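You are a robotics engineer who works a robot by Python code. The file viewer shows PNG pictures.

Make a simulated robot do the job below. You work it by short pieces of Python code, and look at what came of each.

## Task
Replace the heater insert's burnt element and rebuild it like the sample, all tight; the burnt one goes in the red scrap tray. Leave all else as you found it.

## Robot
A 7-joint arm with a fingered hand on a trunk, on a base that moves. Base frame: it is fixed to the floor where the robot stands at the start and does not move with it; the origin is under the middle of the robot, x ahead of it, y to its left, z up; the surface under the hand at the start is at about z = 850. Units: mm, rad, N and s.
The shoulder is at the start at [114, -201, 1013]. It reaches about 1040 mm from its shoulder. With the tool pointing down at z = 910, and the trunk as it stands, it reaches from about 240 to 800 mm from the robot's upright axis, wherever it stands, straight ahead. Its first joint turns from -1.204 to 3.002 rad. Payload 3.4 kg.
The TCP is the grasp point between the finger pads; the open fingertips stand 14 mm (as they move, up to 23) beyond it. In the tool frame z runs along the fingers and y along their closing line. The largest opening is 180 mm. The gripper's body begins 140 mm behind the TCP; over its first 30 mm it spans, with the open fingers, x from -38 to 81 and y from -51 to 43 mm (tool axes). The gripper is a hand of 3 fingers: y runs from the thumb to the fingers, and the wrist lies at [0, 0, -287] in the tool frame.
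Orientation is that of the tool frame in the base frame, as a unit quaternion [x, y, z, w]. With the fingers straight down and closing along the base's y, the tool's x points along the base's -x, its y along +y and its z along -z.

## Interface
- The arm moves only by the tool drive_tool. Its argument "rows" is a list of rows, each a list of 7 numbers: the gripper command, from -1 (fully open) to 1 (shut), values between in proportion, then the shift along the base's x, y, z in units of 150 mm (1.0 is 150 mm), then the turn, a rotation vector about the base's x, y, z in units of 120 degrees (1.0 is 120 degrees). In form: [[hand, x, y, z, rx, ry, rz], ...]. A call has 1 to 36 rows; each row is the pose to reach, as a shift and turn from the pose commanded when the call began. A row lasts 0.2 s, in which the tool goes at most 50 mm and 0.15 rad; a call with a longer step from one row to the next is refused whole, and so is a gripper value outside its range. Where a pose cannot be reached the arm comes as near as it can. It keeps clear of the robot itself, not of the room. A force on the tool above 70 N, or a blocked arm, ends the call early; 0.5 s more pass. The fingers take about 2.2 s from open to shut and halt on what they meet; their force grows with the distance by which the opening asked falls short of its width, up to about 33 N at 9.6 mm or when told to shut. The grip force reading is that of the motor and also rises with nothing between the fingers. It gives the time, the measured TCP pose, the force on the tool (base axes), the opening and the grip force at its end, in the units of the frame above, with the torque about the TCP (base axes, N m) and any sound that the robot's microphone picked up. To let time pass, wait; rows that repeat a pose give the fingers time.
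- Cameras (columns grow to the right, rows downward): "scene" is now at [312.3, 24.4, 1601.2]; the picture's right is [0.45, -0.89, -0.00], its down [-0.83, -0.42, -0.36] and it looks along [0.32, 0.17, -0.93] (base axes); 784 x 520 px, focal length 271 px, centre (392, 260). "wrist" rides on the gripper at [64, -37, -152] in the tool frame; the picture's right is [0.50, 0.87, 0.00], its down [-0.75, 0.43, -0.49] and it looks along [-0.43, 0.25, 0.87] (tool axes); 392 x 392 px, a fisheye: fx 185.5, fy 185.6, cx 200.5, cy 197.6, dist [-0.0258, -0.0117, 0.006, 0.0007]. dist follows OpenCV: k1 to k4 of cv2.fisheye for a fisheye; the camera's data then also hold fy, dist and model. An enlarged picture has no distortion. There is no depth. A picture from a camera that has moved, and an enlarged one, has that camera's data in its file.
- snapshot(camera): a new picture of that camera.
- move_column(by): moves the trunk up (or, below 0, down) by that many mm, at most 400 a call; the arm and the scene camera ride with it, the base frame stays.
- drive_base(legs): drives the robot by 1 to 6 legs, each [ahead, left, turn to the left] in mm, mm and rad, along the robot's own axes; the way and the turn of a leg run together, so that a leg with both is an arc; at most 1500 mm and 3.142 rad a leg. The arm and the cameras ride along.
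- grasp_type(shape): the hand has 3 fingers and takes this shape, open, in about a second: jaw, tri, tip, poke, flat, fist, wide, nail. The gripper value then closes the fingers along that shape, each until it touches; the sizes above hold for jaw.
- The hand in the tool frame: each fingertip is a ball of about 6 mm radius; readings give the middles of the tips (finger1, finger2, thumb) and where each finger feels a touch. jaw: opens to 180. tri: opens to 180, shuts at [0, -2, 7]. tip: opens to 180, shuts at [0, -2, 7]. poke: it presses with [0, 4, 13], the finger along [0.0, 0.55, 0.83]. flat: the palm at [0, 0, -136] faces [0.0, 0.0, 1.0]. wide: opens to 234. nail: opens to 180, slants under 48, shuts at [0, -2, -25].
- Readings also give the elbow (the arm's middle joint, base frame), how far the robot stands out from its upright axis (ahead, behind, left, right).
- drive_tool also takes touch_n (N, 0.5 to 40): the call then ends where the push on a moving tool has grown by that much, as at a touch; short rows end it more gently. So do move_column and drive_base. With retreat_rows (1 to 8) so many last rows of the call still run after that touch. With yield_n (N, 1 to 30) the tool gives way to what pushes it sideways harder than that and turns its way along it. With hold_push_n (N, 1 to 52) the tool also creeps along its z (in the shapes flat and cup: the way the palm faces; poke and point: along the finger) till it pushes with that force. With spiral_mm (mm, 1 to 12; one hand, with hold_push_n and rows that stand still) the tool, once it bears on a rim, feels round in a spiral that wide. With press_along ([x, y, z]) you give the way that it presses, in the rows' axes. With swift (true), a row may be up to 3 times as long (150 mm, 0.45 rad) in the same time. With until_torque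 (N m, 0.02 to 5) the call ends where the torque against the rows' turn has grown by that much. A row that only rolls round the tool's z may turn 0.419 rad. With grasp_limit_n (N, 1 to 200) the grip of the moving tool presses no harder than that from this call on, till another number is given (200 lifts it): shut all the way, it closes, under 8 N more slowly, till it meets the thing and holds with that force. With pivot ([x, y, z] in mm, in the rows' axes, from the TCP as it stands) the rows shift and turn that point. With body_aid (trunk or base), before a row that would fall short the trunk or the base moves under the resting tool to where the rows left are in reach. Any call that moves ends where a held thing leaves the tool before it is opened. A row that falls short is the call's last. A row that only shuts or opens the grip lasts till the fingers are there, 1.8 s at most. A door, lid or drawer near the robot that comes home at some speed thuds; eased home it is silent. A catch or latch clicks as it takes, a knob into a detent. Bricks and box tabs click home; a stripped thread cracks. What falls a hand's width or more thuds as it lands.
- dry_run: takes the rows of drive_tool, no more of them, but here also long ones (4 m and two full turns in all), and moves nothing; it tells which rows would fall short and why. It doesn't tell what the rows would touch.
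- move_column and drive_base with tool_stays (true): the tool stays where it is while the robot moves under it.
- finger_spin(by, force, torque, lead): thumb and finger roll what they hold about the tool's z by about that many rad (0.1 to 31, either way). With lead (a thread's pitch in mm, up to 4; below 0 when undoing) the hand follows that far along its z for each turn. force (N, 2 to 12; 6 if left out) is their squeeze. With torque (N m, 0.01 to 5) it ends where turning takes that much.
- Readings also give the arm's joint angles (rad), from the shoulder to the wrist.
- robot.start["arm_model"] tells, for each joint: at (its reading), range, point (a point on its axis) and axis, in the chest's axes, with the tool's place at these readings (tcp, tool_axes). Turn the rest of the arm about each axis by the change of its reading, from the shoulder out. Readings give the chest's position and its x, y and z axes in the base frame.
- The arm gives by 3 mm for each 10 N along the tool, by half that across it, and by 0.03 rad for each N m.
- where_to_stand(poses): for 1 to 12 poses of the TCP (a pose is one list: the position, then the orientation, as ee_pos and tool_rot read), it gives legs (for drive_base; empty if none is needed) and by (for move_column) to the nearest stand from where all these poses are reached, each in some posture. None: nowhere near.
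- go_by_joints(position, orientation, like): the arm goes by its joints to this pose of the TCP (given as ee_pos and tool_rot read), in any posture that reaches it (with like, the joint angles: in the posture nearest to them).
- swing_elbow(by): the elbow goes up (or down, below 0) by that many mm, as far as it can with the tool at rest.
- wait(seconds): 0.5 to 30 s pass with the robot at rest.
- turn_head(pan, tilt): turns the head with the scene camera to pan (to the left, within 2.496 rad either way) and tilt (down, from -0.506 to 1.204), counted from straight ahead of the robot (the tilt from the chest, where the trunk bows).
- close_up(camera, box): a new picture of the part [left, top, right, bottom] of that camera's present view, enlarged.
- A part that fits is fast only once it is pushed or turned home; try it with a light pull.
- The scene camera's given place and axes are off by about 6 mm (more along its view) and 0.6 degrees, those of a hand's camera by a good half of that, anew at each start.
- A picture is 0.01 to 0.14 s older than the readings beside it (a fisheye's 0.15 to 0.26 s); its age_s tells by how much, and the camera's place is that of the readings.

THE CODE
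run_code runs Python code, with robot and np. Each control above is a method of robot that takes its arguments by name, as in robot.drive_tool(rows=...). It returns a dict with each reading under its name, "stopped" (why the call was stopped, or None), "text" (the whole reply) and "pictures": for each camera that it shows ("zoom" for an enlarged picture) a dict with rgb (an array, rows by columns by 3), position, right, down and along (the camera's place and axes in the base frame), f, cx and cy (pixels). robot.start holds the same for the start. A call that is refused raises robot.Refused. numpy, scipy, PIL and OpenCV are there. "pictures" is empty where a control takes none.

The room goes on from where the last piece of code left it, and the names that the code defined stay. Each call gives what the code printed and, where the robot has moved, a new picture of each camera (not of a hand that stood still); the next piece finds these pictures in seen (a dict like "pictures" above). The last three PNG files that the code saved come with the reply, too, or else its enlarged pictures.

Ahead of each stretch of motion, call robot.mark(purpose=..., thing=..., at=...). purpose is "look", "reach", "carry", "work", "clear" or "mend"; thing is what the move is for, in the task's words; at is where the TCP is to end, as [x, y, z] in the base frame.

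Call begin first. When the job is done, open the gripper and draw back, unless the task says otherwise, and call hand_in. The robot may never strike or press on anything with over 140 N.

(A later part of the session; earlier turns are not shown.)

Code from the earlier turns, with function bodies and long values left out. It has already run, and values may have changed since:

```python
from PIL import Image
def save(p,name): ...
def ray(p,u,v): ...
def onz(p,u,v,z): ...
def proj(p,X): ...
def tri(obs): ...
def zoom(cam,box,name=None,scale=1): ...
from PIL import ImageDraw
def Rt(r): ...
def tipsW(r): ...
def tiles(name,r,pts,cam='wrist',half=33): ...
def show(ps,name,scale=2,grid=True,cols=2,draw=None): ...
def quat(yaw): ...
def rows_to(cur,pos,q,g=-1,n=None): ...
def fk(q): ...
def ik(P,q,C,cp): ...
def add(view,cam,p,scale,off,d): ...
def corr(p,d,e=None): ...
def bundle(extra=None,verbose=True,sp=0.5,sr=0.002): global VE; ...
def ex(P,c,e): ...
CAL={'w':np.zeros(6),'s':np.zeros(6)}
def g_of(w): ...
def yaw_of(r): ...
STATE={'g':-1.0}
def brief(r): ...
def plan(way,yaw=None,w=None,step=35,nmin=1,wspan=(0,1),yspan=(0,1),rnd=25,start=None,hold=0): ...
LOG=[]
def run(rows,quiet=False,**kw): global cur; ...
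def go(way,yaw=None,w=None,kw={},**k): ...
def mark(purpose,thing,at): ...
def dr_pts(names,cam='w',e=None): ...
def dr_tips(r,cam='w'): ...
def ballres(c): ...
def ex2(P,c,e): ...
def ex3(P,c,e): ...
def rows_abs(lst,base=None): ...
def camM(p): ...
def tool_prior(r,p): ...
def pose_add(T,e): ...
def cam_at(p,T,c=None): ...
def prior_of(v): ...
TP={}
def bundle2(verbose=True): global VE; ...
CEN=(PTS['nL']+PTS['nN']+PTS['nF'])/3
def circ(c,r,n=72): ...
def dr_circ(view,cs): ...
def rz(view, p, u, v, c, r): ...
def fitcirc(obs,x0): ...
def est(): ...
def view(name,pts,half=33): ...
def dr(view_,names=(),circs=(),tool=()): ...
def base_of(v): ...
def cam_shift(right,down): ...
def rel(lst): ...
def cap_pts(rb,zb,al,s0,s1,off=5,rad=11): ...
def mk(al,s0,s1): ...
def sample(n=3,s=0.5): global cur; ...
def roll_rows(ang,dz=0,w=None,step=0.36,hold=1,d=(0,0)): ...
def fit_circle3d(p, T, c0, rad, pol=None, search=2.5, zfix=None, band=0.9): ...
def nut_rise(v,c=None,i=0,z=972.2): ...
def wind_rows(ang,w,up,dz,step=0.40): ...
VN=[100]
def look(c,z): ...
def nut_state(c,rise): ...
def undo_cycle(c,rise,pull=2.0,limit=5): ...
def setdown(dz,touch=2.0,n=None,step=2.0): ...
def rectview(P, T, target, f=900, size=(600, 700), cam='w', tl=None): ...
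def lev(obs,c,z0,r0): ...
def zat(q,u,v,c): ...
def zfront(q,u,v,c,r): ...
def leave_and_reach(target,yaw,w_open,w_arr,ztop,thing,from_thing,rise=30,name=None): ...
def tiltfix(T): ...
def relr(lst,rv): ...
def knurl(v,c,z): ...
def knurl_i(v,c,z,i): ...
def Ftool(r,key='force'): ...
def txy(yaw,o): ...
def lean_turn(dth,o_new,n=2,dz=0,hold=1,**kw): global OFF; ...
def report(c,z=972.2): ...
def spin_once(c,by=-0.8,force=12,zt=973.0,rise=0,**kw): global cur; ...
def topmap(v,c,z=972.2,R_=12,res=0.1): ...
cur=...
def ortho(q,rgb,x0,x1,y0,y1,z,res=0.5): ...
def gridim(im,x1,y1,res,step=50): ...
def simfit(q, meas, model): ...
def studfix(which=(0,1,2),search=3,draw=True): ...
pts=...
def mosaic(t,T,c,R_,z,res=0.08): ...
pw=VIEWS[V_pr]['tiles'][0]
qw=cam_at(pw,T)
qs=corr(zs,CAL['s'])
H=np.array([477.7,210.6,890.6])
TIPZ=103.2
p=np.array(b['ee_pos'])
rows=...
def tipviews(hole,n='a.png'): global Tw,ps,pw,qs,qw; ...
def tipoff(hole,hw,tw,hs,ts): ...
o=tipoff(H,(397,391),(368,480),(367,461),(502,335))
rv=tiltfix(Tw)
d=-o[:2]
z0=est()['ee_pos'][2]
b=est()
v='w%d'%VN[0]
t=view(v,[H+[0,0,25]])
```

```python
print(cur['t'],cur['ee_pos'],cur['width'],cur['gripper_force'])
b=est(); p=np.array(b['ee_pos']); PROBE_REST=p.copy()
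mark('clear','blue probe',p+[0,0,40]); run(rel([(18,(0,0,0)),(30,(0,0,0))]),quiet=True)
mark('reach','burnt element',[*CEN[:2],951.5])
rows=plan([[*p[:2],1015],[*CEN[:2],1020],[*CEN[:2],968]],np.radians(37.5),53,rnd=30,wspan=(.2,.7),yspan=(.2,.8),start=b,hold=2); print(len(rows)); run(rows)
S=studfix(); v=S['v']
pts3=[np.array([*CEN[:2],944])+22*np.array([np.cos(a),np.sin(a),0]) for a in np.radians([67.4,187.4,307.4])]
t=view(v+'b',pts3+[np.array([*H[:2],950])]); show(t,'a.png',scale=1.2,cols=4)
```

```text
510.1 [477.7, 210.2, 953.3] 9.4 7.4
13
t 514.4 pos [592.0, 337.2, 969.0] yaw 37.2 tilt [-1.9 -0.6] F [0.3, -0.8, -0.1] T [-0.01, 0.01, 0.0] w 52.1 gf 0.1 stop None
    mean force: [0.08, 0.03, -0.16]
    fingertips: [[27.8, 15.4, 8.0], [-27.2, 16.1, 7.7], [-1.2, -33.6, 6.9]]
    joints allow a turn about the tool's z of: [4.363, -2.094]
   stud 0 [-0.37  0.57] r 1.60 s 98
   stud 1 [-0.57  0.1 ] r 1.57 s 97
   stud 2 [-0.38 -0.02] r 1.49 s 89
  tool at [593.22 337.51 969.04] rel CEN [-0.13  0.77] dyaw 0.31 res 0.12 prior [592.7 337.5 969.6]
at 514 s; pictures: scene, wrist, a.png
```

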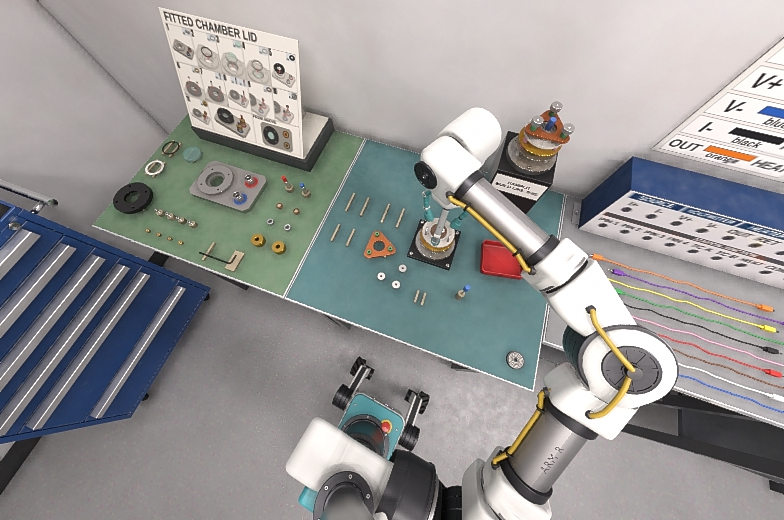

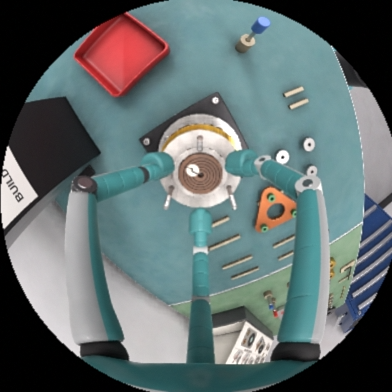

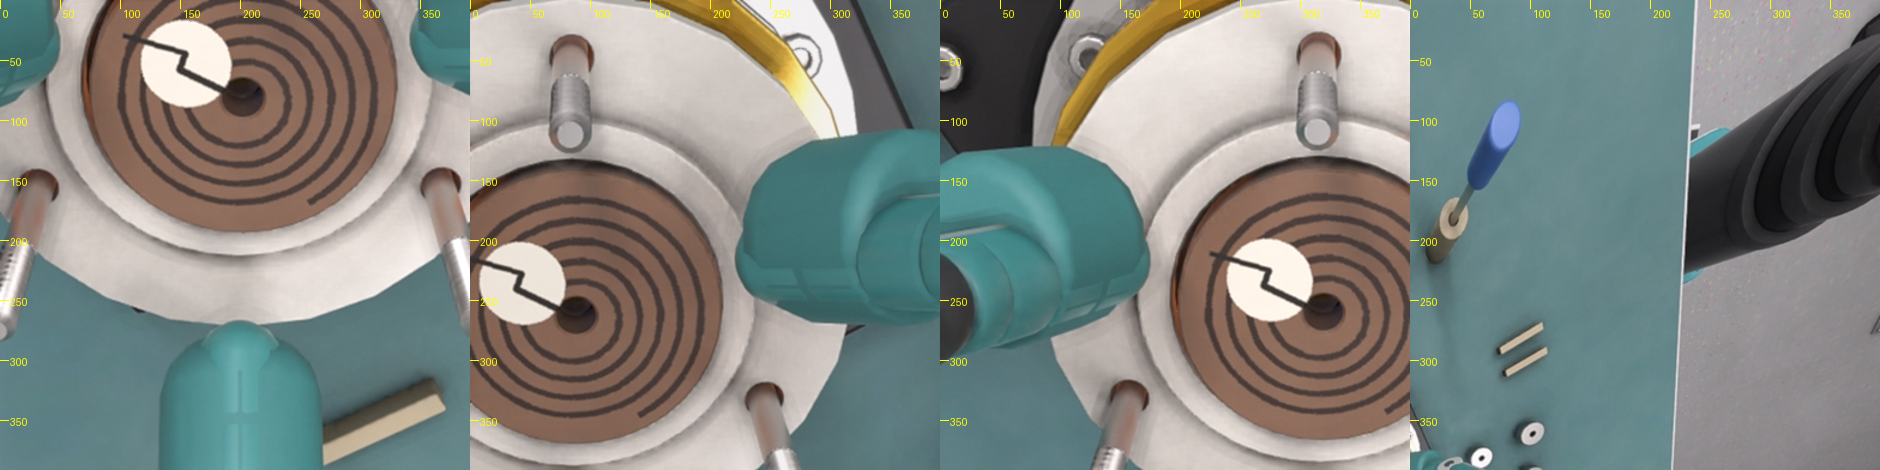

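```python
d=(0.1,-0.7)
run(rel([(50,(*d,-z)) for z in (5,9,12,14,15.5,17,18.5,20,21.5,23)]),touch_n=2.5)
S=studfix(); v=S['v']
t=view(v+'b',pts3); show(t,'a.png',scale=1.5,cols=3)
```

```text
t 516.8 pos [593.7, 335.4, 951.2] yaw 37.6 tilt [-0.6  1.9] F [-0.5, 0.4, -0.1] T [0.05, 0.0, 0.01] w 51.3 gf 0.2 stop stopped in row 9: the force on the tool changed by as much as was asked; the commanded pose now lies on the row's line, as far along as the tool got
    fingertips: [[27.3, 15.8, 7.3], [-27.2, 16.1, 7.7], [-0.1, -31.7, 6.8]]
    touch: [[23.8, 15.6, 10.1], [-24.2, 14.1, 10.7], [0.6, -27.4, 9.5]]
    joints allow a turn about the tool's z of: [4.363, -2.094]
    stopped in row 9: the force on the tool changed by as much as was asked; the commanded pose now lies on the row's line, as far along as the tool got
   stud 0 [0.6  1.04] r 1.58 s 92
   stud 1 [0.71 0.36] r 1.60 s 91
   stud 2 [-1.25 -2.17] r 1.72 s 80
  tool at [593.3  335.39 953.15] rel CEN [-0.05 -1.35] dyaw 1.38 res 1.31 prior [593.7 336.1 951.5]
at 517 s; pictures: scene, wrist, a.png
```

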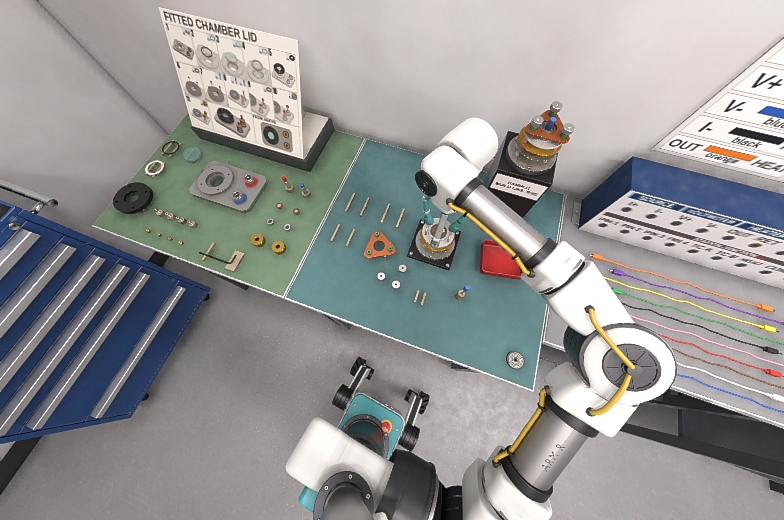

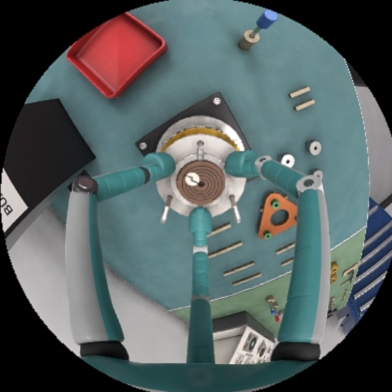

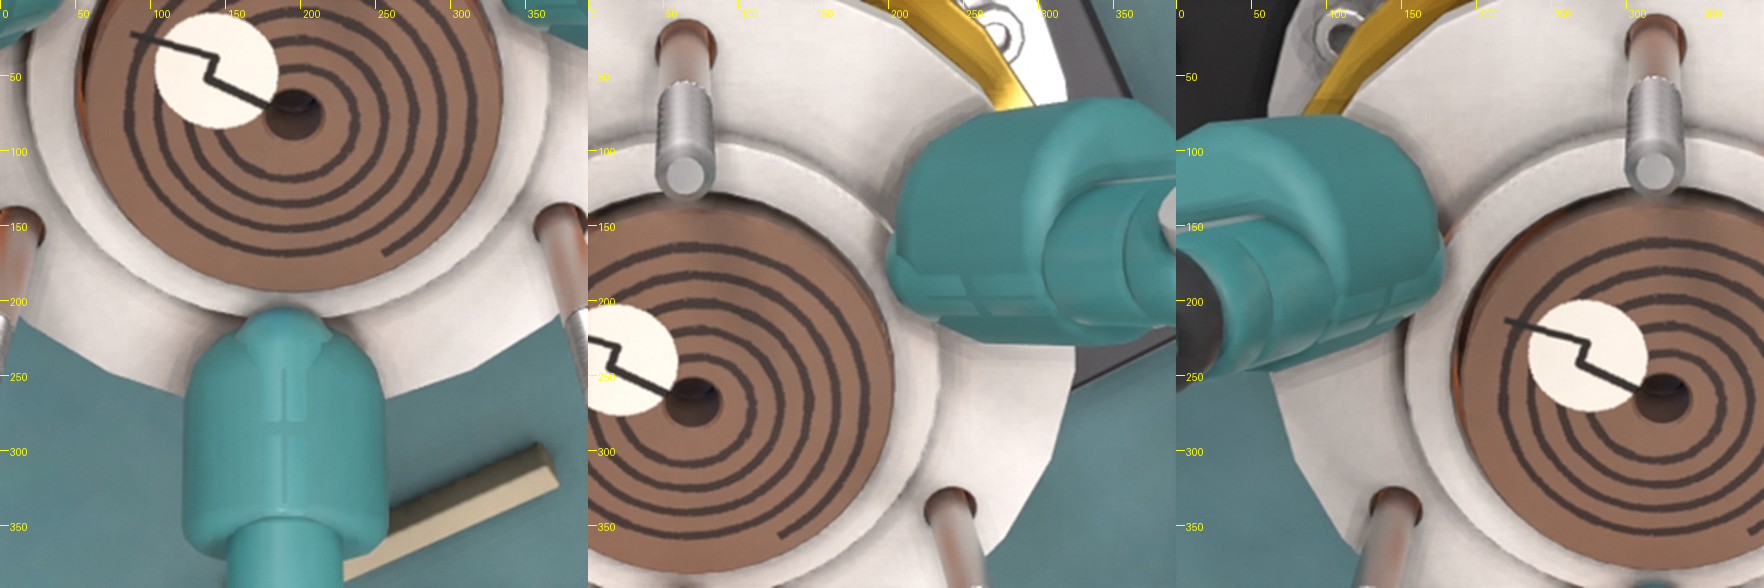

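```python
d=(0.3,0.9,2.0)
run(rel([(51,d),(51,d),(44,d),(35,d),(35,d),(35,d)]),grasp_limit_n=5)
VN[0]+=1; v='w%d'%VN[0]
t=view(v,pts3); show(t,'a.png',scale=1.5,cols=3)
```

```text
t 518.6 pos [593.5, 335.9, 953.0] yaw 37.6 tilt [0. 0.] F [0.4, 0.1, 2.3] T [-0.05, 0.05, -0.02] w 43.3 gf 4.6 stop None
    mean force: [-0.2, 0.1, 0.9]
    fingertips: [[23.8, 13.4, 7.2], [-24.2, 13.7, 7.3], [0.0, -25.2, 6.7]]
    touch: [[23.5, 14.3, 14.4], [-22.0, 16.3, 14.0], [4.7, -28.2, 13.3]]
    joints allow a turn about the tool's z of: [4.363, -2.094]
at 519 s; pictures: scene, wrist, a.png
```

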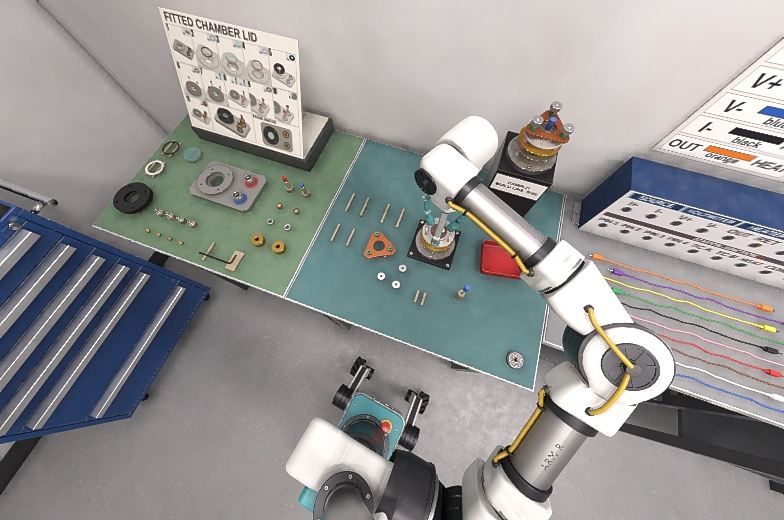

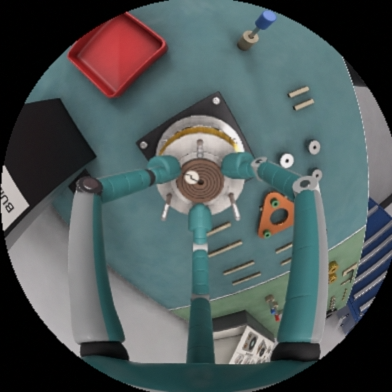

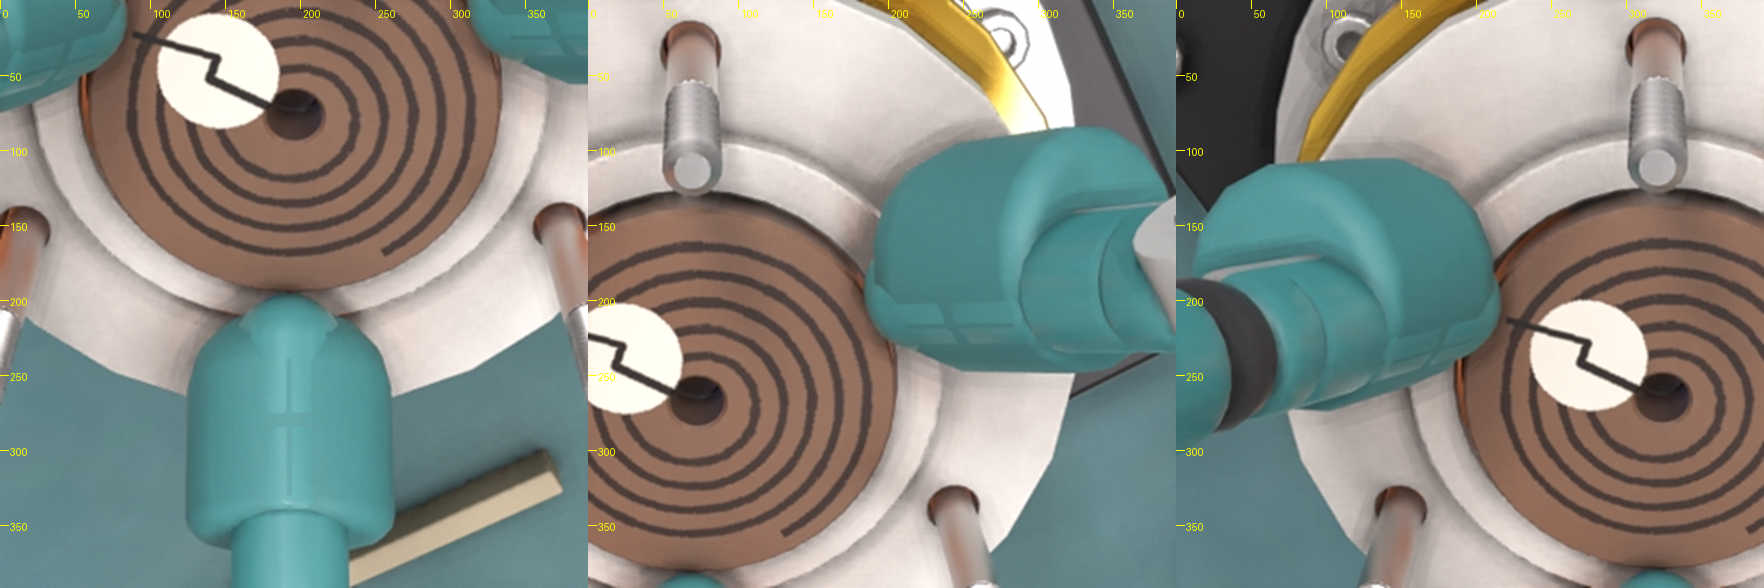

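```python
TRAY=np.array([659,143])
mark('carry','burnt element',[*TRAY,872])
run(rel([(None,(0,0,z)) for z in (0.8,2,4,7,10,10,10)]))
VN[0]+=1; v='w%d'%VN[0]
t=view(v,pts3); show(t,'a.png',scale=1.5,cols=3)
```

```text
t 520.2 pos [594.2, 337.4, 963.2] yaw 37.6 tilt [-0.6  1.9] F [-0.3, 0.4, -1.3] T [0.03, -0.01, 0.02] w 42.8 gf 5.1 stop None
    mean force: [0.1, -0.47, -1.93]
    fingertips: [[23.8, 13.4, 7.2], [-24.1, 12.9, 6.8], [0.0, -25.2, 6.7]]
    touch: [[23.9, 14.3, 13.9], [-22.6, 17.1, 14.3], [4.2, -28.5, 13.9]]
    joints allow a turn about the tool's z of: [4.363, -2.094]
at 520 s; pictures: scene, wrist, a.png
```

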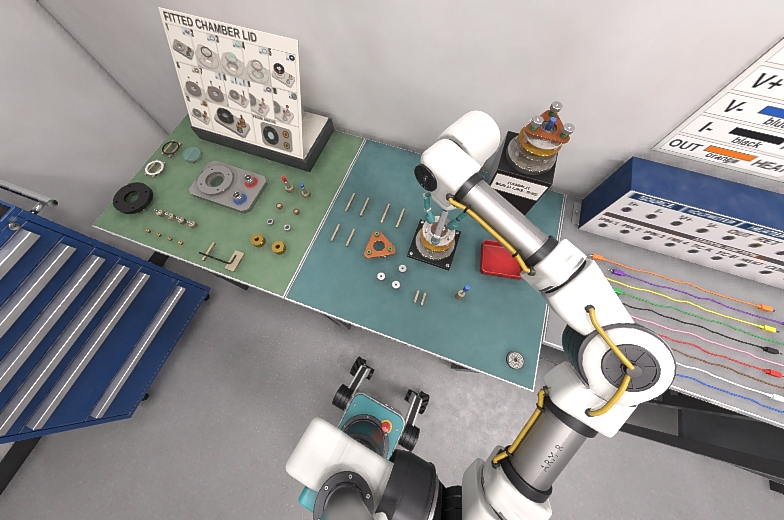

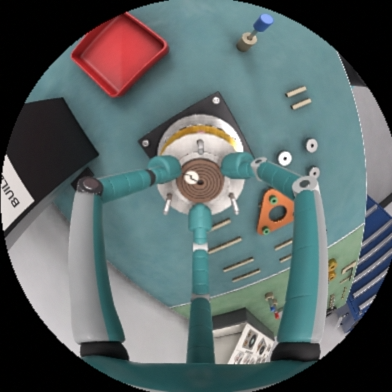

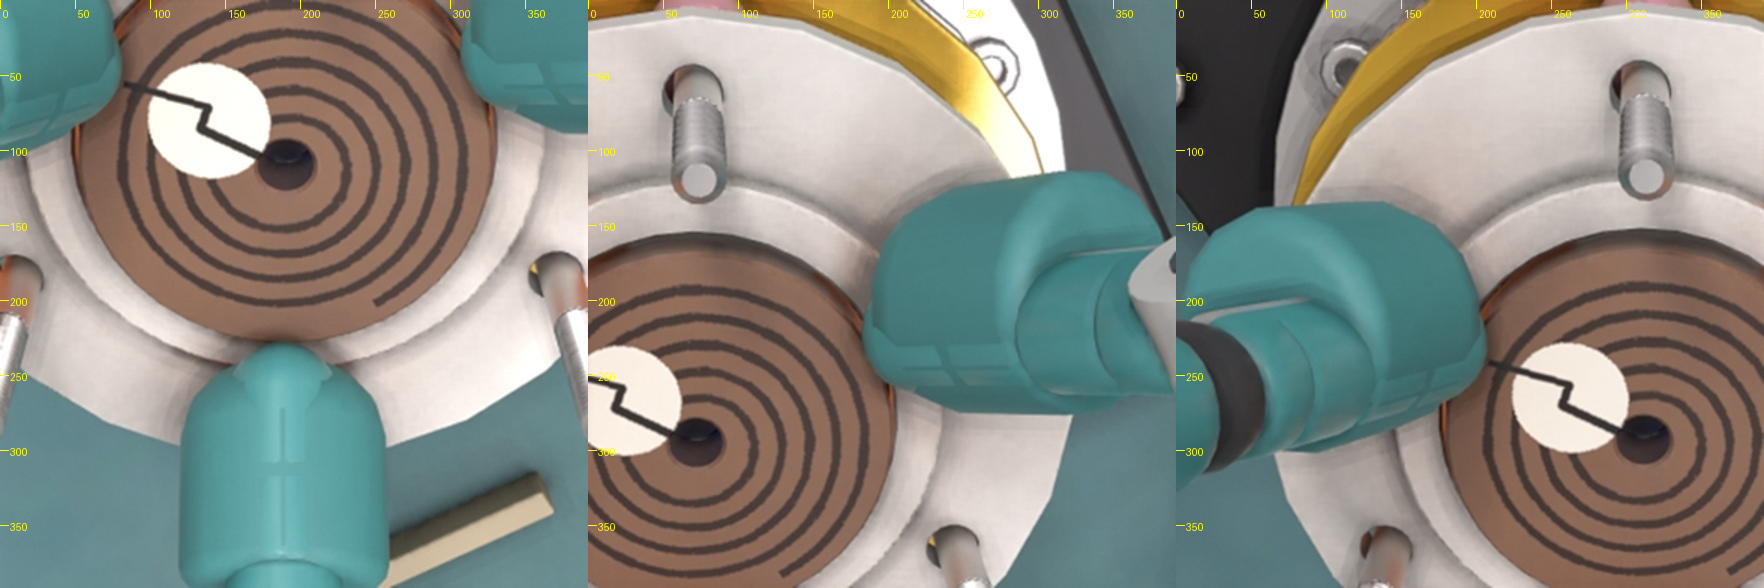

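```python
mark('mend','white plate',[*CEN[:2],953])
run(rel([(None,(-0.3,-0.4,-z)) for z in (2,4.5,7,8.5,10,11,12,13)]),touch_n=4)
S=studfix()
run(rel([(50,(0,0,0)),(58,(0,0,0))]),quiet=True)
run(rel([(90,(0,0,8)),(130,(0,0,18)),(170,(0,0,24))]),quiet=True)
r=robot.grasp_type(shape='nail'); cur=r; LOG.append(r); STATE['g']=-1; brief(r)
S=studfix(); v=S['v']; t=view(v+'b',pts); TP[v+'b']=(S['pos'],TP[v+'b'][1])
im,er,ed=mosaic(t,TP[v+'b'],CEN,50,944.5,res=0.12); Image.fromarray(im).save('a.png')
```

```text
t 522.4 pos [593.5, 335.1, 953.8] yaw 37.6 tilt [-0.6  1.9] F [-1.3, 0.4, 2.9] T [0.03, 0.03, -0.04] w 36.5 gf 5.1 stop stopped in row 8: the force on the tool changed by as much as was asked; the commanded pose now lies on the row's line, as far along as the tool got
    fingertips: [[19.4, 11.2, 5.8], [-20.0, 9.7, 6.1], [0.0, -20.7, 5.7]]
    touch: [[17.8, 10.4, 12.8], [-19.7, 6.3, 12.2], [-2.5, -20.5, 12.6]]
    joints allow a turn about the tool's z of: [4.363, -2.094]
    stopped in row 8: the force on the tool changed by as much as was asked; the commanded pose now lies on the row's line, as far along as the tool got
   stud 0 [ 0.79 -0.21] r 1.58 s 94
   stud 1 [ 0.92 -0.36] r 1.56 s 91
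   stud 2 [ 0.81 -0.41] r 1.47 s 82
  tool at [592.75 336.55 954.3 ] rel CEN [-0.6  -0.19] dyaw 0.01 res 0.10 prior [593.6 336.2 954.4]
t 526.7 pos [593.6, 336.9, 975.7] yaw 37.6 tilt [1.9 0.6] F [-0.1, -0.9, -0.3] T [0.03, 0.01, -0.01] w 179.6 gf 0.1 stop None
    fingertips: [[82.9, 48.2, 7.3], [-82.4, 48.3, 6.8], [0.1, -95.1, 7.4]]
   stud 0 [0.97 0.2 ] r 1.60 s 99
   stud 1 [1.16 0.1 ] r 1.60 s 98
   stud 2 [1.16 0.11] r 1.53 s 84
  tool at [593.31 336.93 975.82] rel CEN [-0.04  0.19] dyaw -0.05 res 0.07 prior [594.4 336.9 976.1]
at 527 s; pictures: scene, wrist, a.png
```

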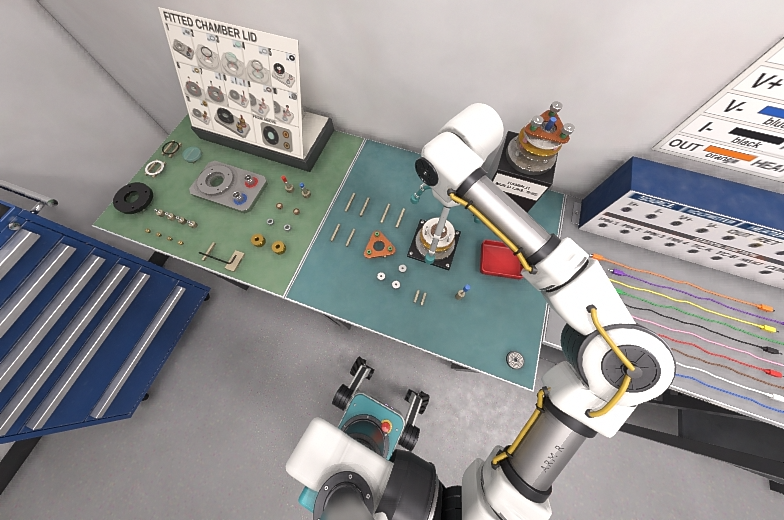

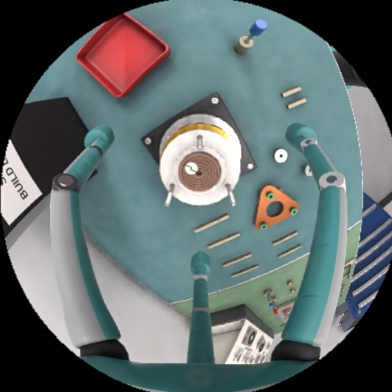

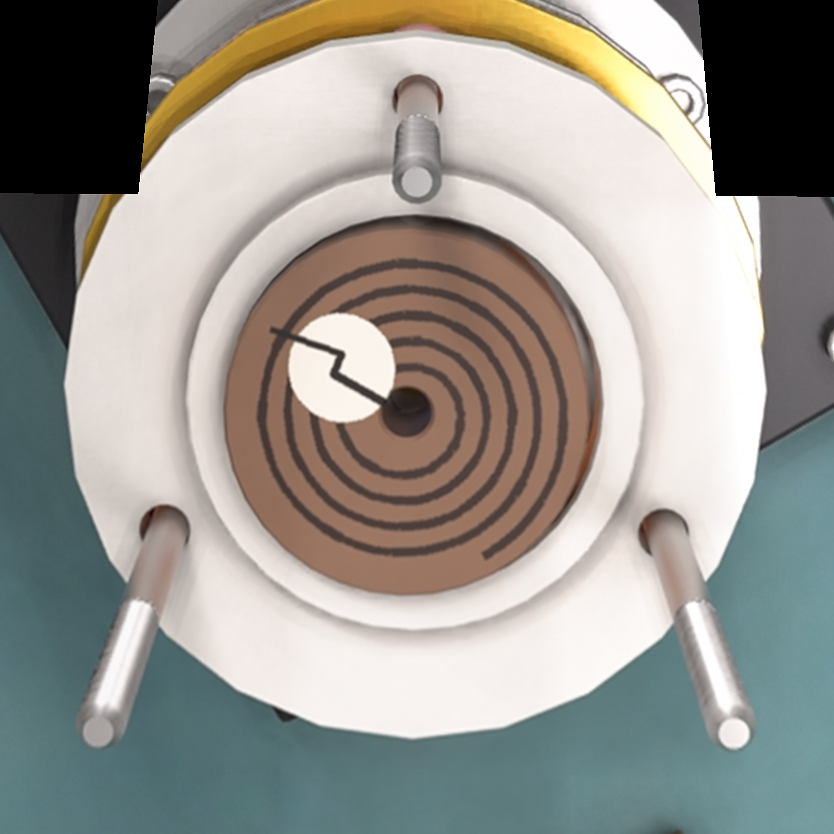

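```python
mark('reach','burnt element',[*CEN[:2],921])
rows=rel([(150,(0,0,0)),(120,(0,0,-1)),(90,(0,0,-3)),(65,(0,0,-5)),(46,(0,0,-8)),(46,(0,0,-12)),(46,(0,0,-18)),(46,(0.2,-0.3,-26)),(46,(0.3,-0.4,-34)),(46,(0.4,-0.5,-41)),(46,(0.4,-0.5,-45)),(46,(0.4,-0.5,-45))])
run(rows)
S=studfix(); v=S['v']; t=view(v+'b',pts3); zs=zoom('scene',[418,215,458,255])
show(t,'a.png',scale=1.5,cols=3); show([zs],'b.png',scale=1.5)
```

```text
t 530.1 pos [593.6, 335.7, 931.5] yaw 37.6 tilt [0. 0.] F [0.0, -0.2, 0.7] T [-0.02, 0.03, 0.0] w 45.7 gf 0.0 stop None
    fingertips: [[24.5, 14.0, -24.6], [-25.7, 14.2, -24.4], [-0.3, -29.5, -25.3]]
    joints allow a turn about the tool's z of: [4.363, -2.094]
   stud 0 [ 0.31 -2.15] r 1.53 s 86
   stud 1 [ 0.29 -1.29] r 1.49 s 83
   stud 2 [-0.59 -1.85] r 1.44 s 71
  tool at [593.29 336.47 933.52] rel CEN [-0.07 -0.28] dyaw -0.03 res 0.06 prior [593.7 335.7 931.9]
at 530 s; pictures: scene, wrist, a.png, b.png
```

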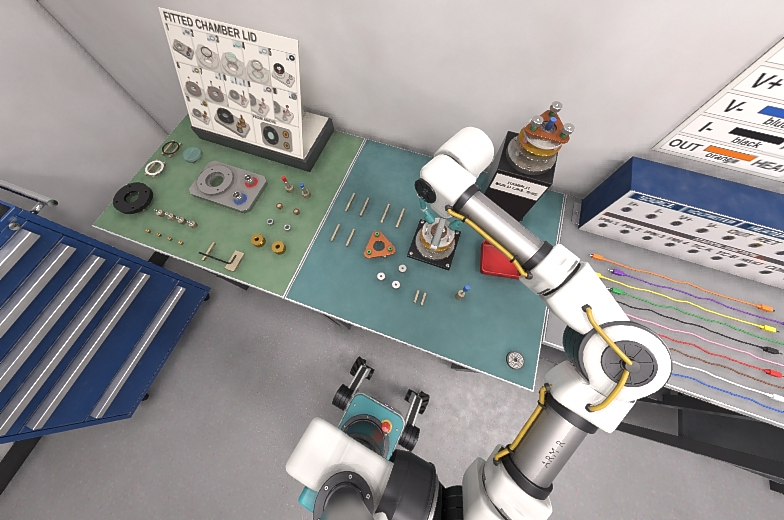

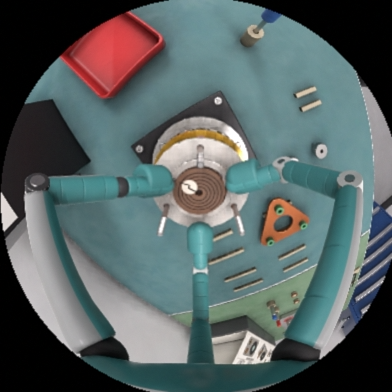

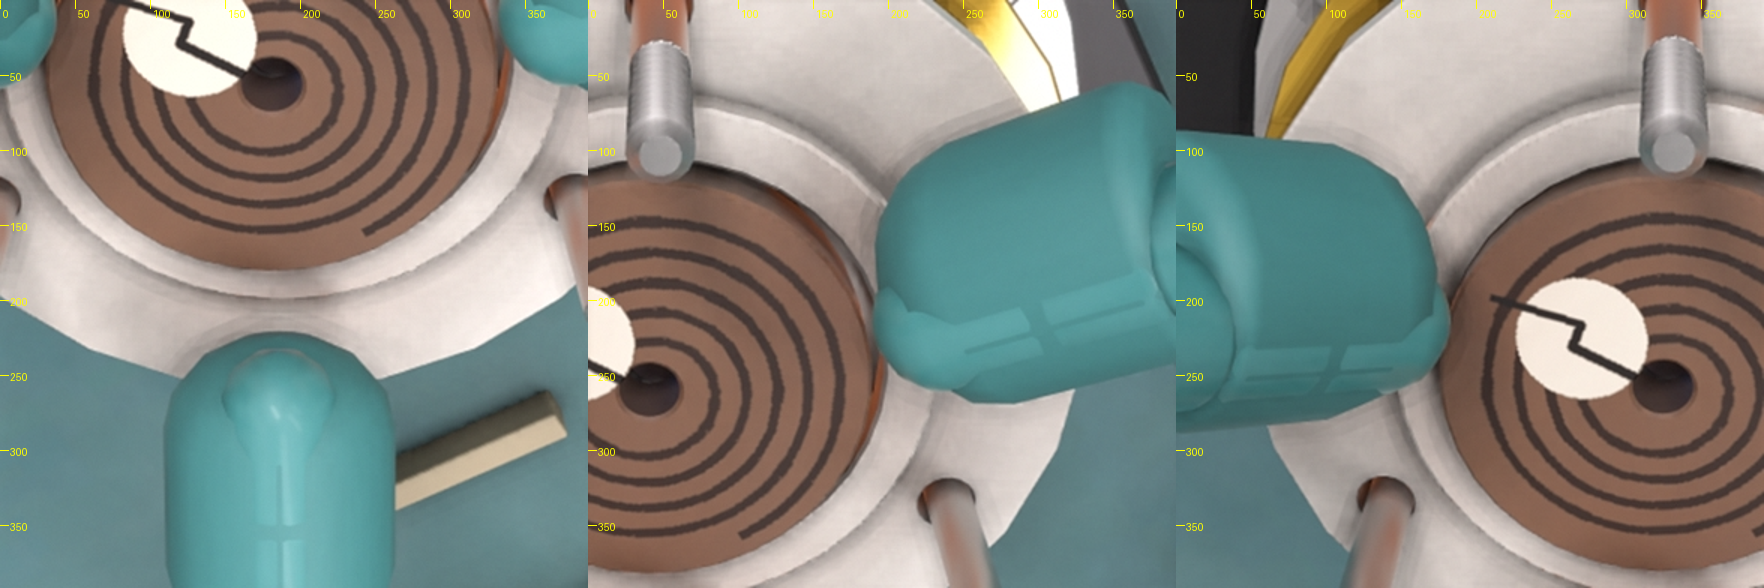

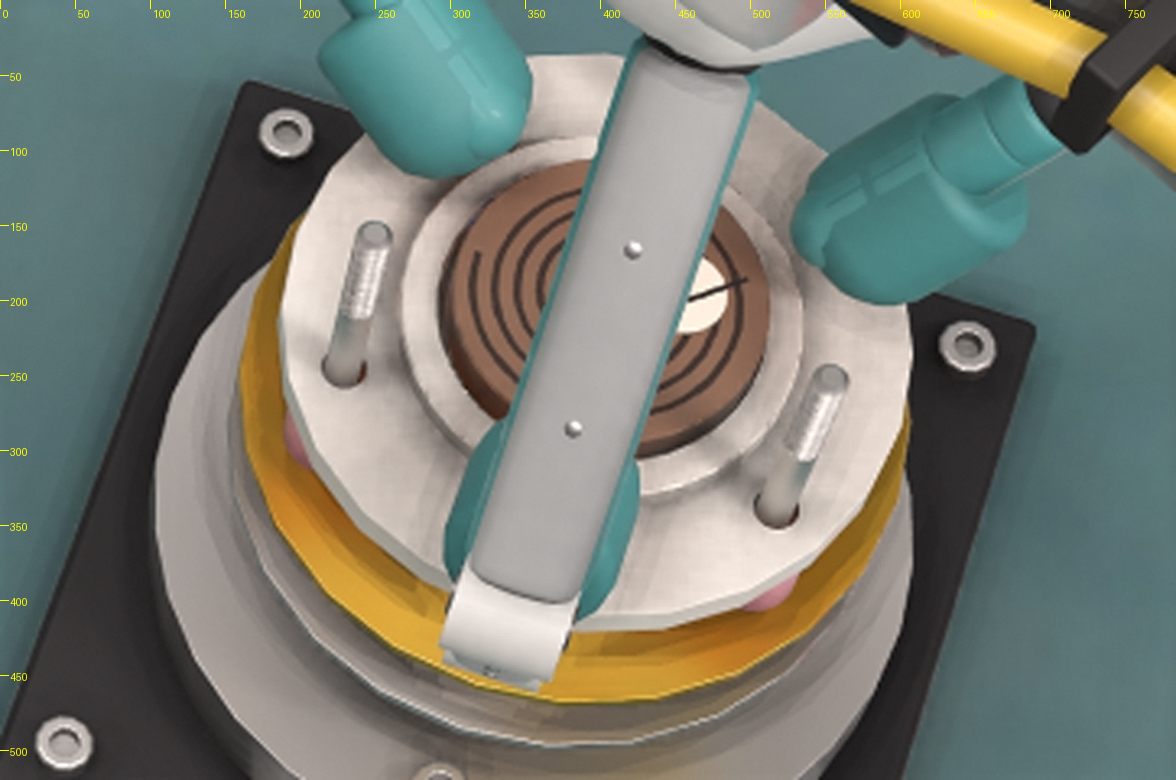

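```python
run(rel([(None,(0.3,0,-z)) for z in (3,5.5,7,8.5,10,11.5,13,14.5)]),touch_n=2.5)
VN[0]+=1; v='w%d'%VN[0]
t=view(v,pts3); show(t,'a.png',scale=1.5,cols=3)
```

```text
t 532.1 pos [594.9, 335.3, 921.3] yaw 37.6 tilt [-0.6  1.9] F [0.1, 0.0, 1.7] T [0.01, 0.04, 0.0] w 45.8 gf 0.1 stop stopped in row 8: the force on the tool changed by as much as was asked; the commanded pose now lies on the row's line, as far along as the tool got
    fingertips: [[24.5, 14.0, -24.6], [-26.5, 14.5, -25.0], [-0.3, -29.5, -25.3]]
    touch: [[21.8, 13.7, -18.1], [-22.9, 12.6, -18.3], -]
    joints allow a turn about the tool's z of: [4.363, -2.094]
    stopped in row 8: the force on the tool changed by as much as was asked; the commanded pose now lies on the row's line, as far along as the tool got
at 532 s; pictures: scene, wrist, a.png
```

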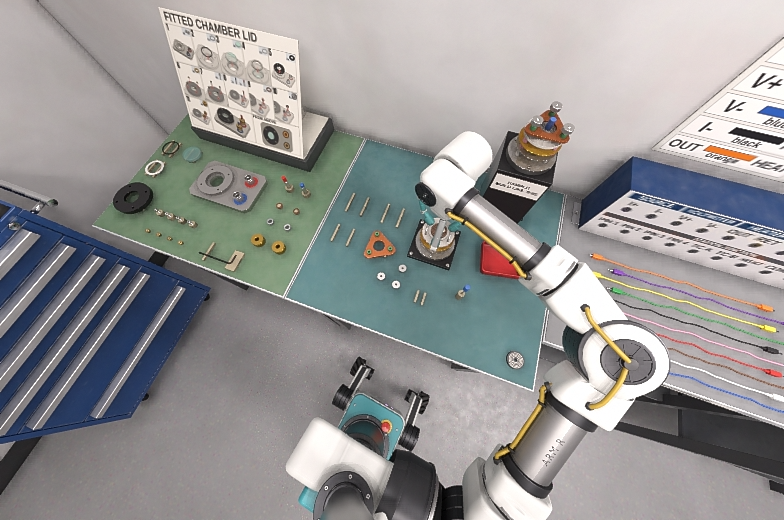

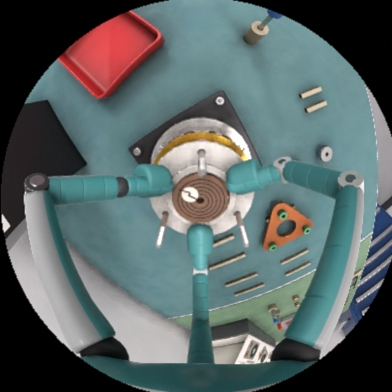

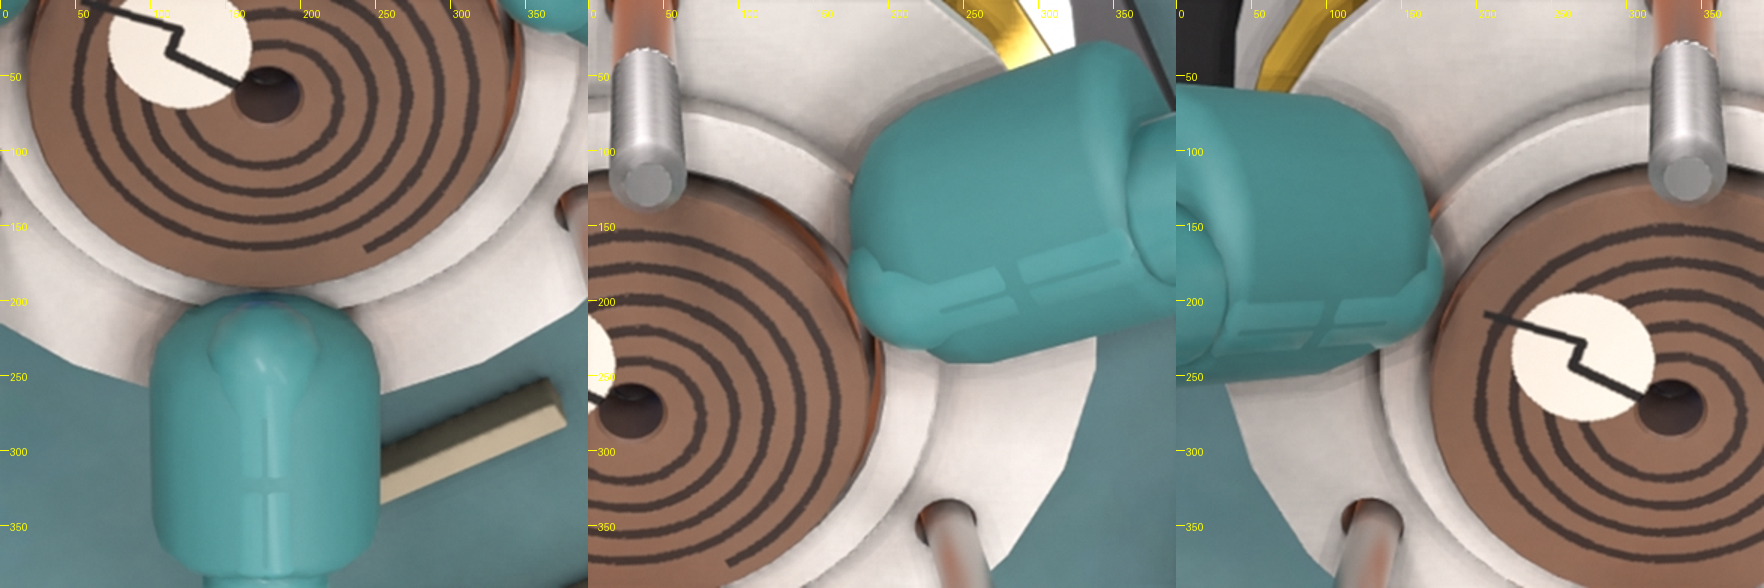

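```python
d=(0,0,0.5)
run(rel([(30,d),(30,d),(30,d)]),grasp_limit_n=5)
mark('carry','burnt element',[*TRAY,840])
run(rel([(None,(0,0,z)) for z in (0.8,2,4,7,10,10,10)]))
VN[0]+=1; v='w%d'%VN[0]
t=view(v,pts3); show(t,'a.png',scale=1.5,cols=3)
```

```text
t 533.1 pos [594.9, 335.5, 921.6] yaw 37.6 tilt [-0.6  1.9] F [1.0, -0.5, -0.6] T [0.03, -0.01, 0.06] w 38.6 gf 4.9 stop None
    mean force: [0.32, -1.18, -0.73]
    fingertips: [[21.0, 13.1, -25.7], [-21.8, 12.3, -25.5], [0.3, -26.2, -24.4]]
    touch: [[18.3, 11.8, -19.3], [-21.0, 7.6, -19.1], [2.3, -26.1, -18.9]]
    joints allow a turn about the tool's z of: [4.363, -2.094]
t 534.6 pos [595.0, 335.1, 931.2] yaw 37.6 tilt [1.9 0.6] F [-2.1, 0.4, 0.3] T [-0.02, -0.04, 0.0] w 35.4 gf 4.9 stop None
    mean force: [-1.67, 0.72, 0.29]
    fingertips: [[20.9, 11.3, -26.0], [-21.0, 10.6, -25.8], [-0.3, -21.2, -27.8]]
    touch: [[17.4, 10.7, -20.3], [-19.2, 6.7, -20.8], -]
    joints allow a turn about the tool's z of: [4.363, -2.094]
at 535 s; pictures: scene, wrist, a.png
```

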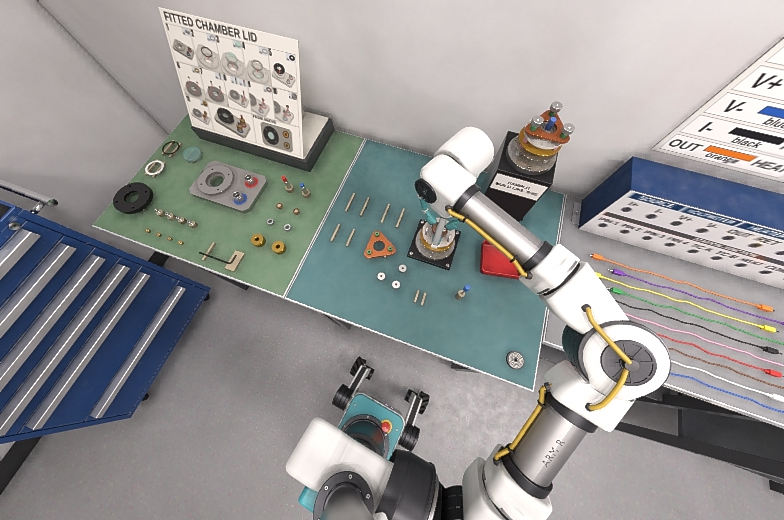

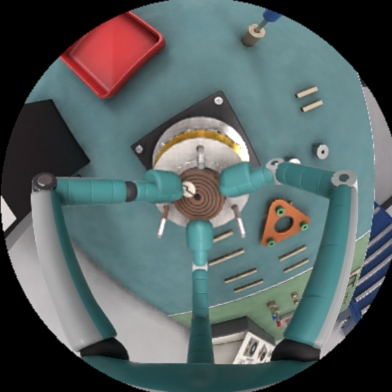

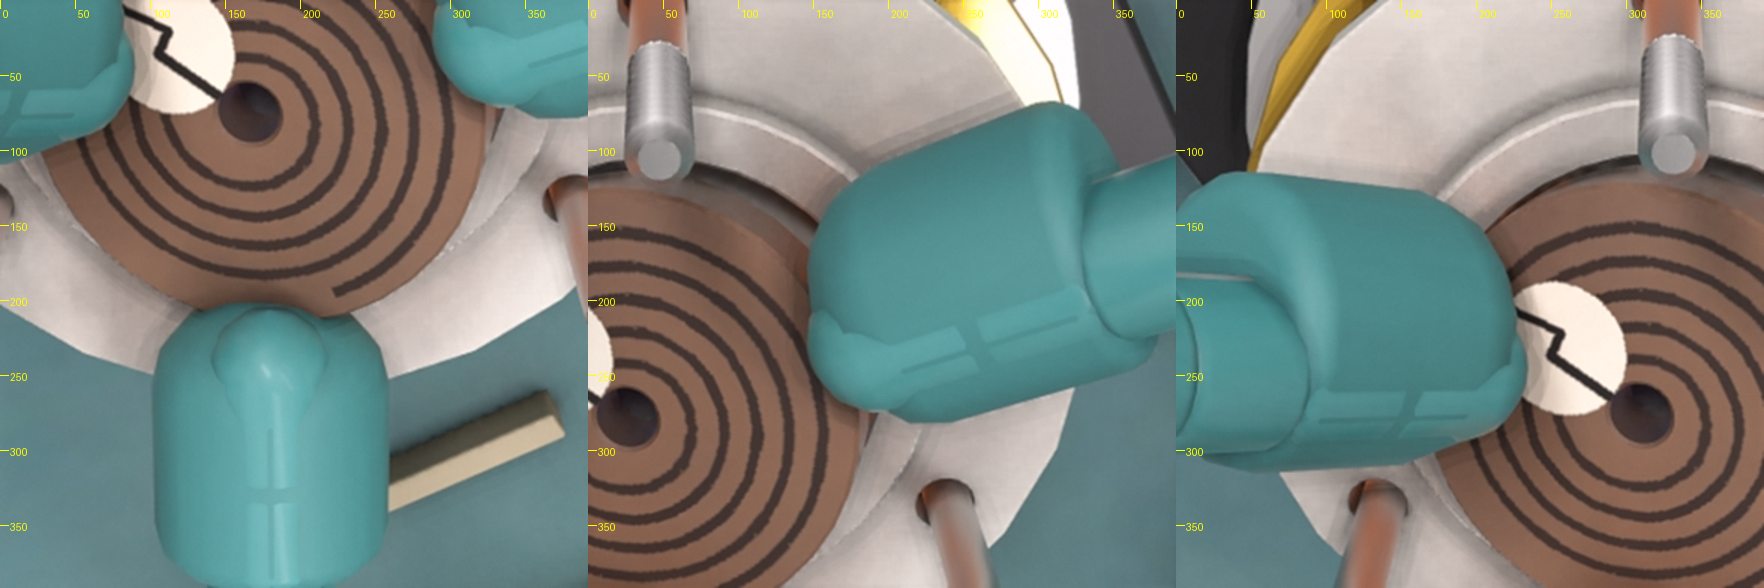

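```python
S=studfix(); v=S['v']; t=view(v+'b',pts); TP[v+'b']=(S['pos'],TP[v+'b'][1])
im,er,ed=mosaic(t,TP[v+'b'],CEN,45,944.5,res=0.1); Image.fromarray(im).save('a.png')
zs=zoom('scene',[424,219,454,243]); show([zs],'b.png',scale=1.5)
```

```text
stud 0 [ 0.5  -1.24] r 1.56 s 85
   stud 1 [ 0.56 -1.29] r 1.50 s 80
   stud 2 [ 0.44 -1.35] r 1.48 s 73
  tool at [593.61 336.36 931.3 ] rel CEN [ 0.26 -0.38] dyaw 0.01 res 0.06 prior [594.1 335.1 931.2]
at 535 s; pictures: a.png, b.png
```

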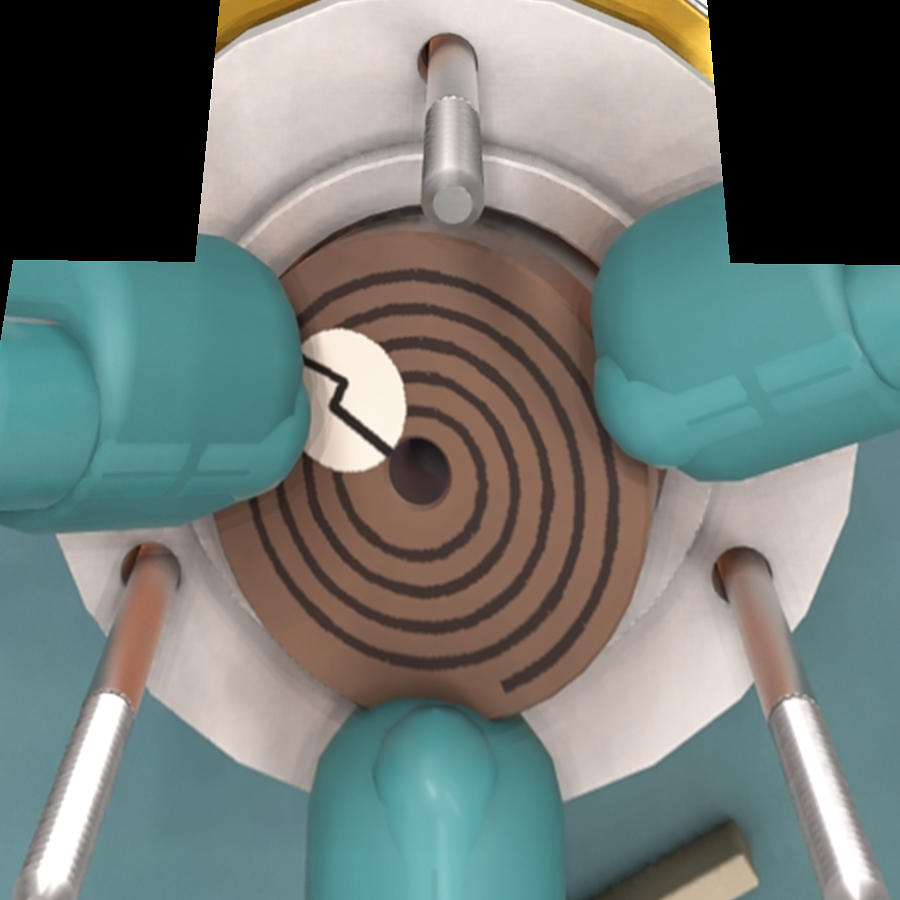

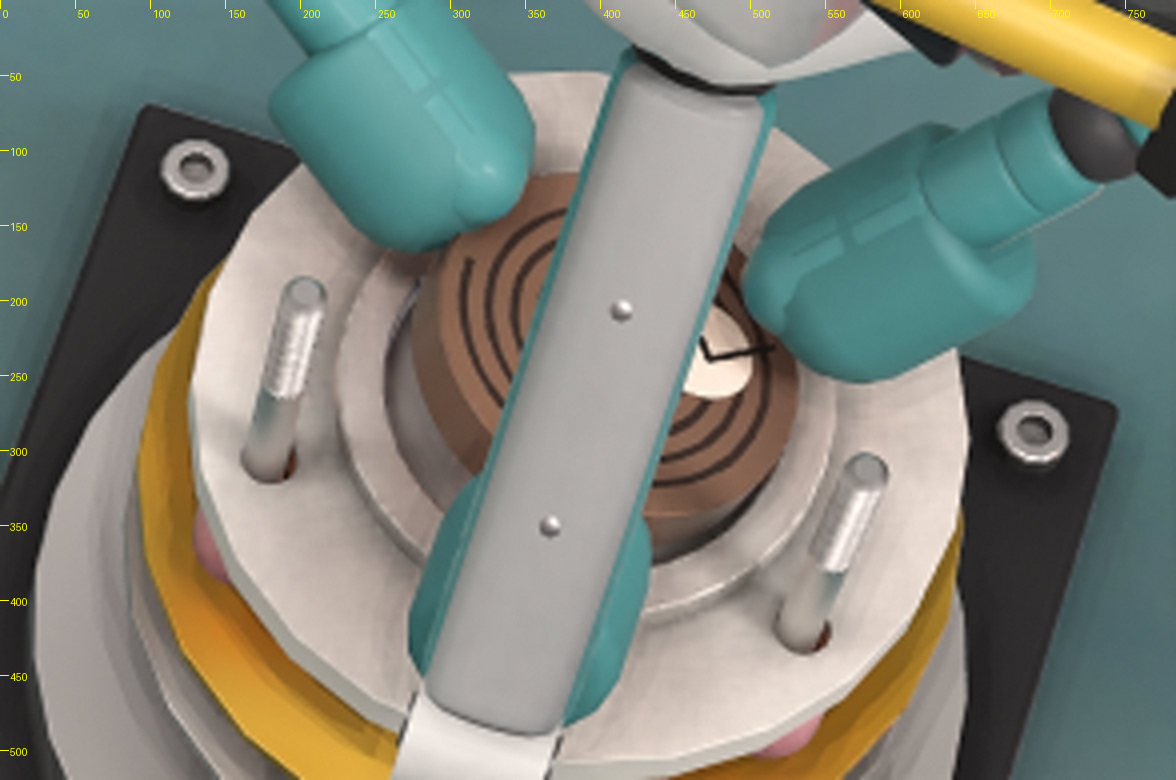

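```python
mark('mend','burnt element',[*CEN[:2],923])
d=(-0.2,0.4)
run(rel([(None,(*d,-2)),(None,(*d,-4.5)),(None,(*d,-6.5)),(44,(*d,-7)),(44,(*d,-7)),(44,(*d,-7))]))
S=studfix(); v=S['v']; t=view(v+'b',pts); TP[v+'b']=(S['pos'],TP[v+'b'][1])
im,er,ed=mosaic(t,TP[v+'b'],CEN,45,944.5,res=0.1); Image.fromarray(im).save('a.png')
zs=zoom('scene',[424,219,454,243]); show([zs],'b.png',scale=1.2)
```

```text
t 536.3 pos [594.4, 335.6, 925.0] yaw 37.6 tilt [1.9 0.6] F [-1.1, 0.2, -0.2] T [0.0, 0.0, 0.0] w 43.5 gf 0.1 stop None
    mean force: [0.29, 0.61, 0.1]
    fingertips: [[24.7, 13.7, -24.9], [-23.8, 13.8, -25.2], [-0.3, -28.6, -24.8]]
    joints allow a turn about the tool's z of: [4.363, -2.094]
   stud 0 [0.66 0.61] r 1.54 s 82
   stud 1 [-0.74 -3.37] r 1.48 s 65
   stud 2 [-1.2 -1.9] r 1.46 s 81
  tool at [595.23 339.02 923.02] rel CEN [1.88 2.28] dyaw 1.04 res 1.57 prior [594.3 336.1 925. ]
at 536 s; pictures: scene, wrist, a.png, b.png
```

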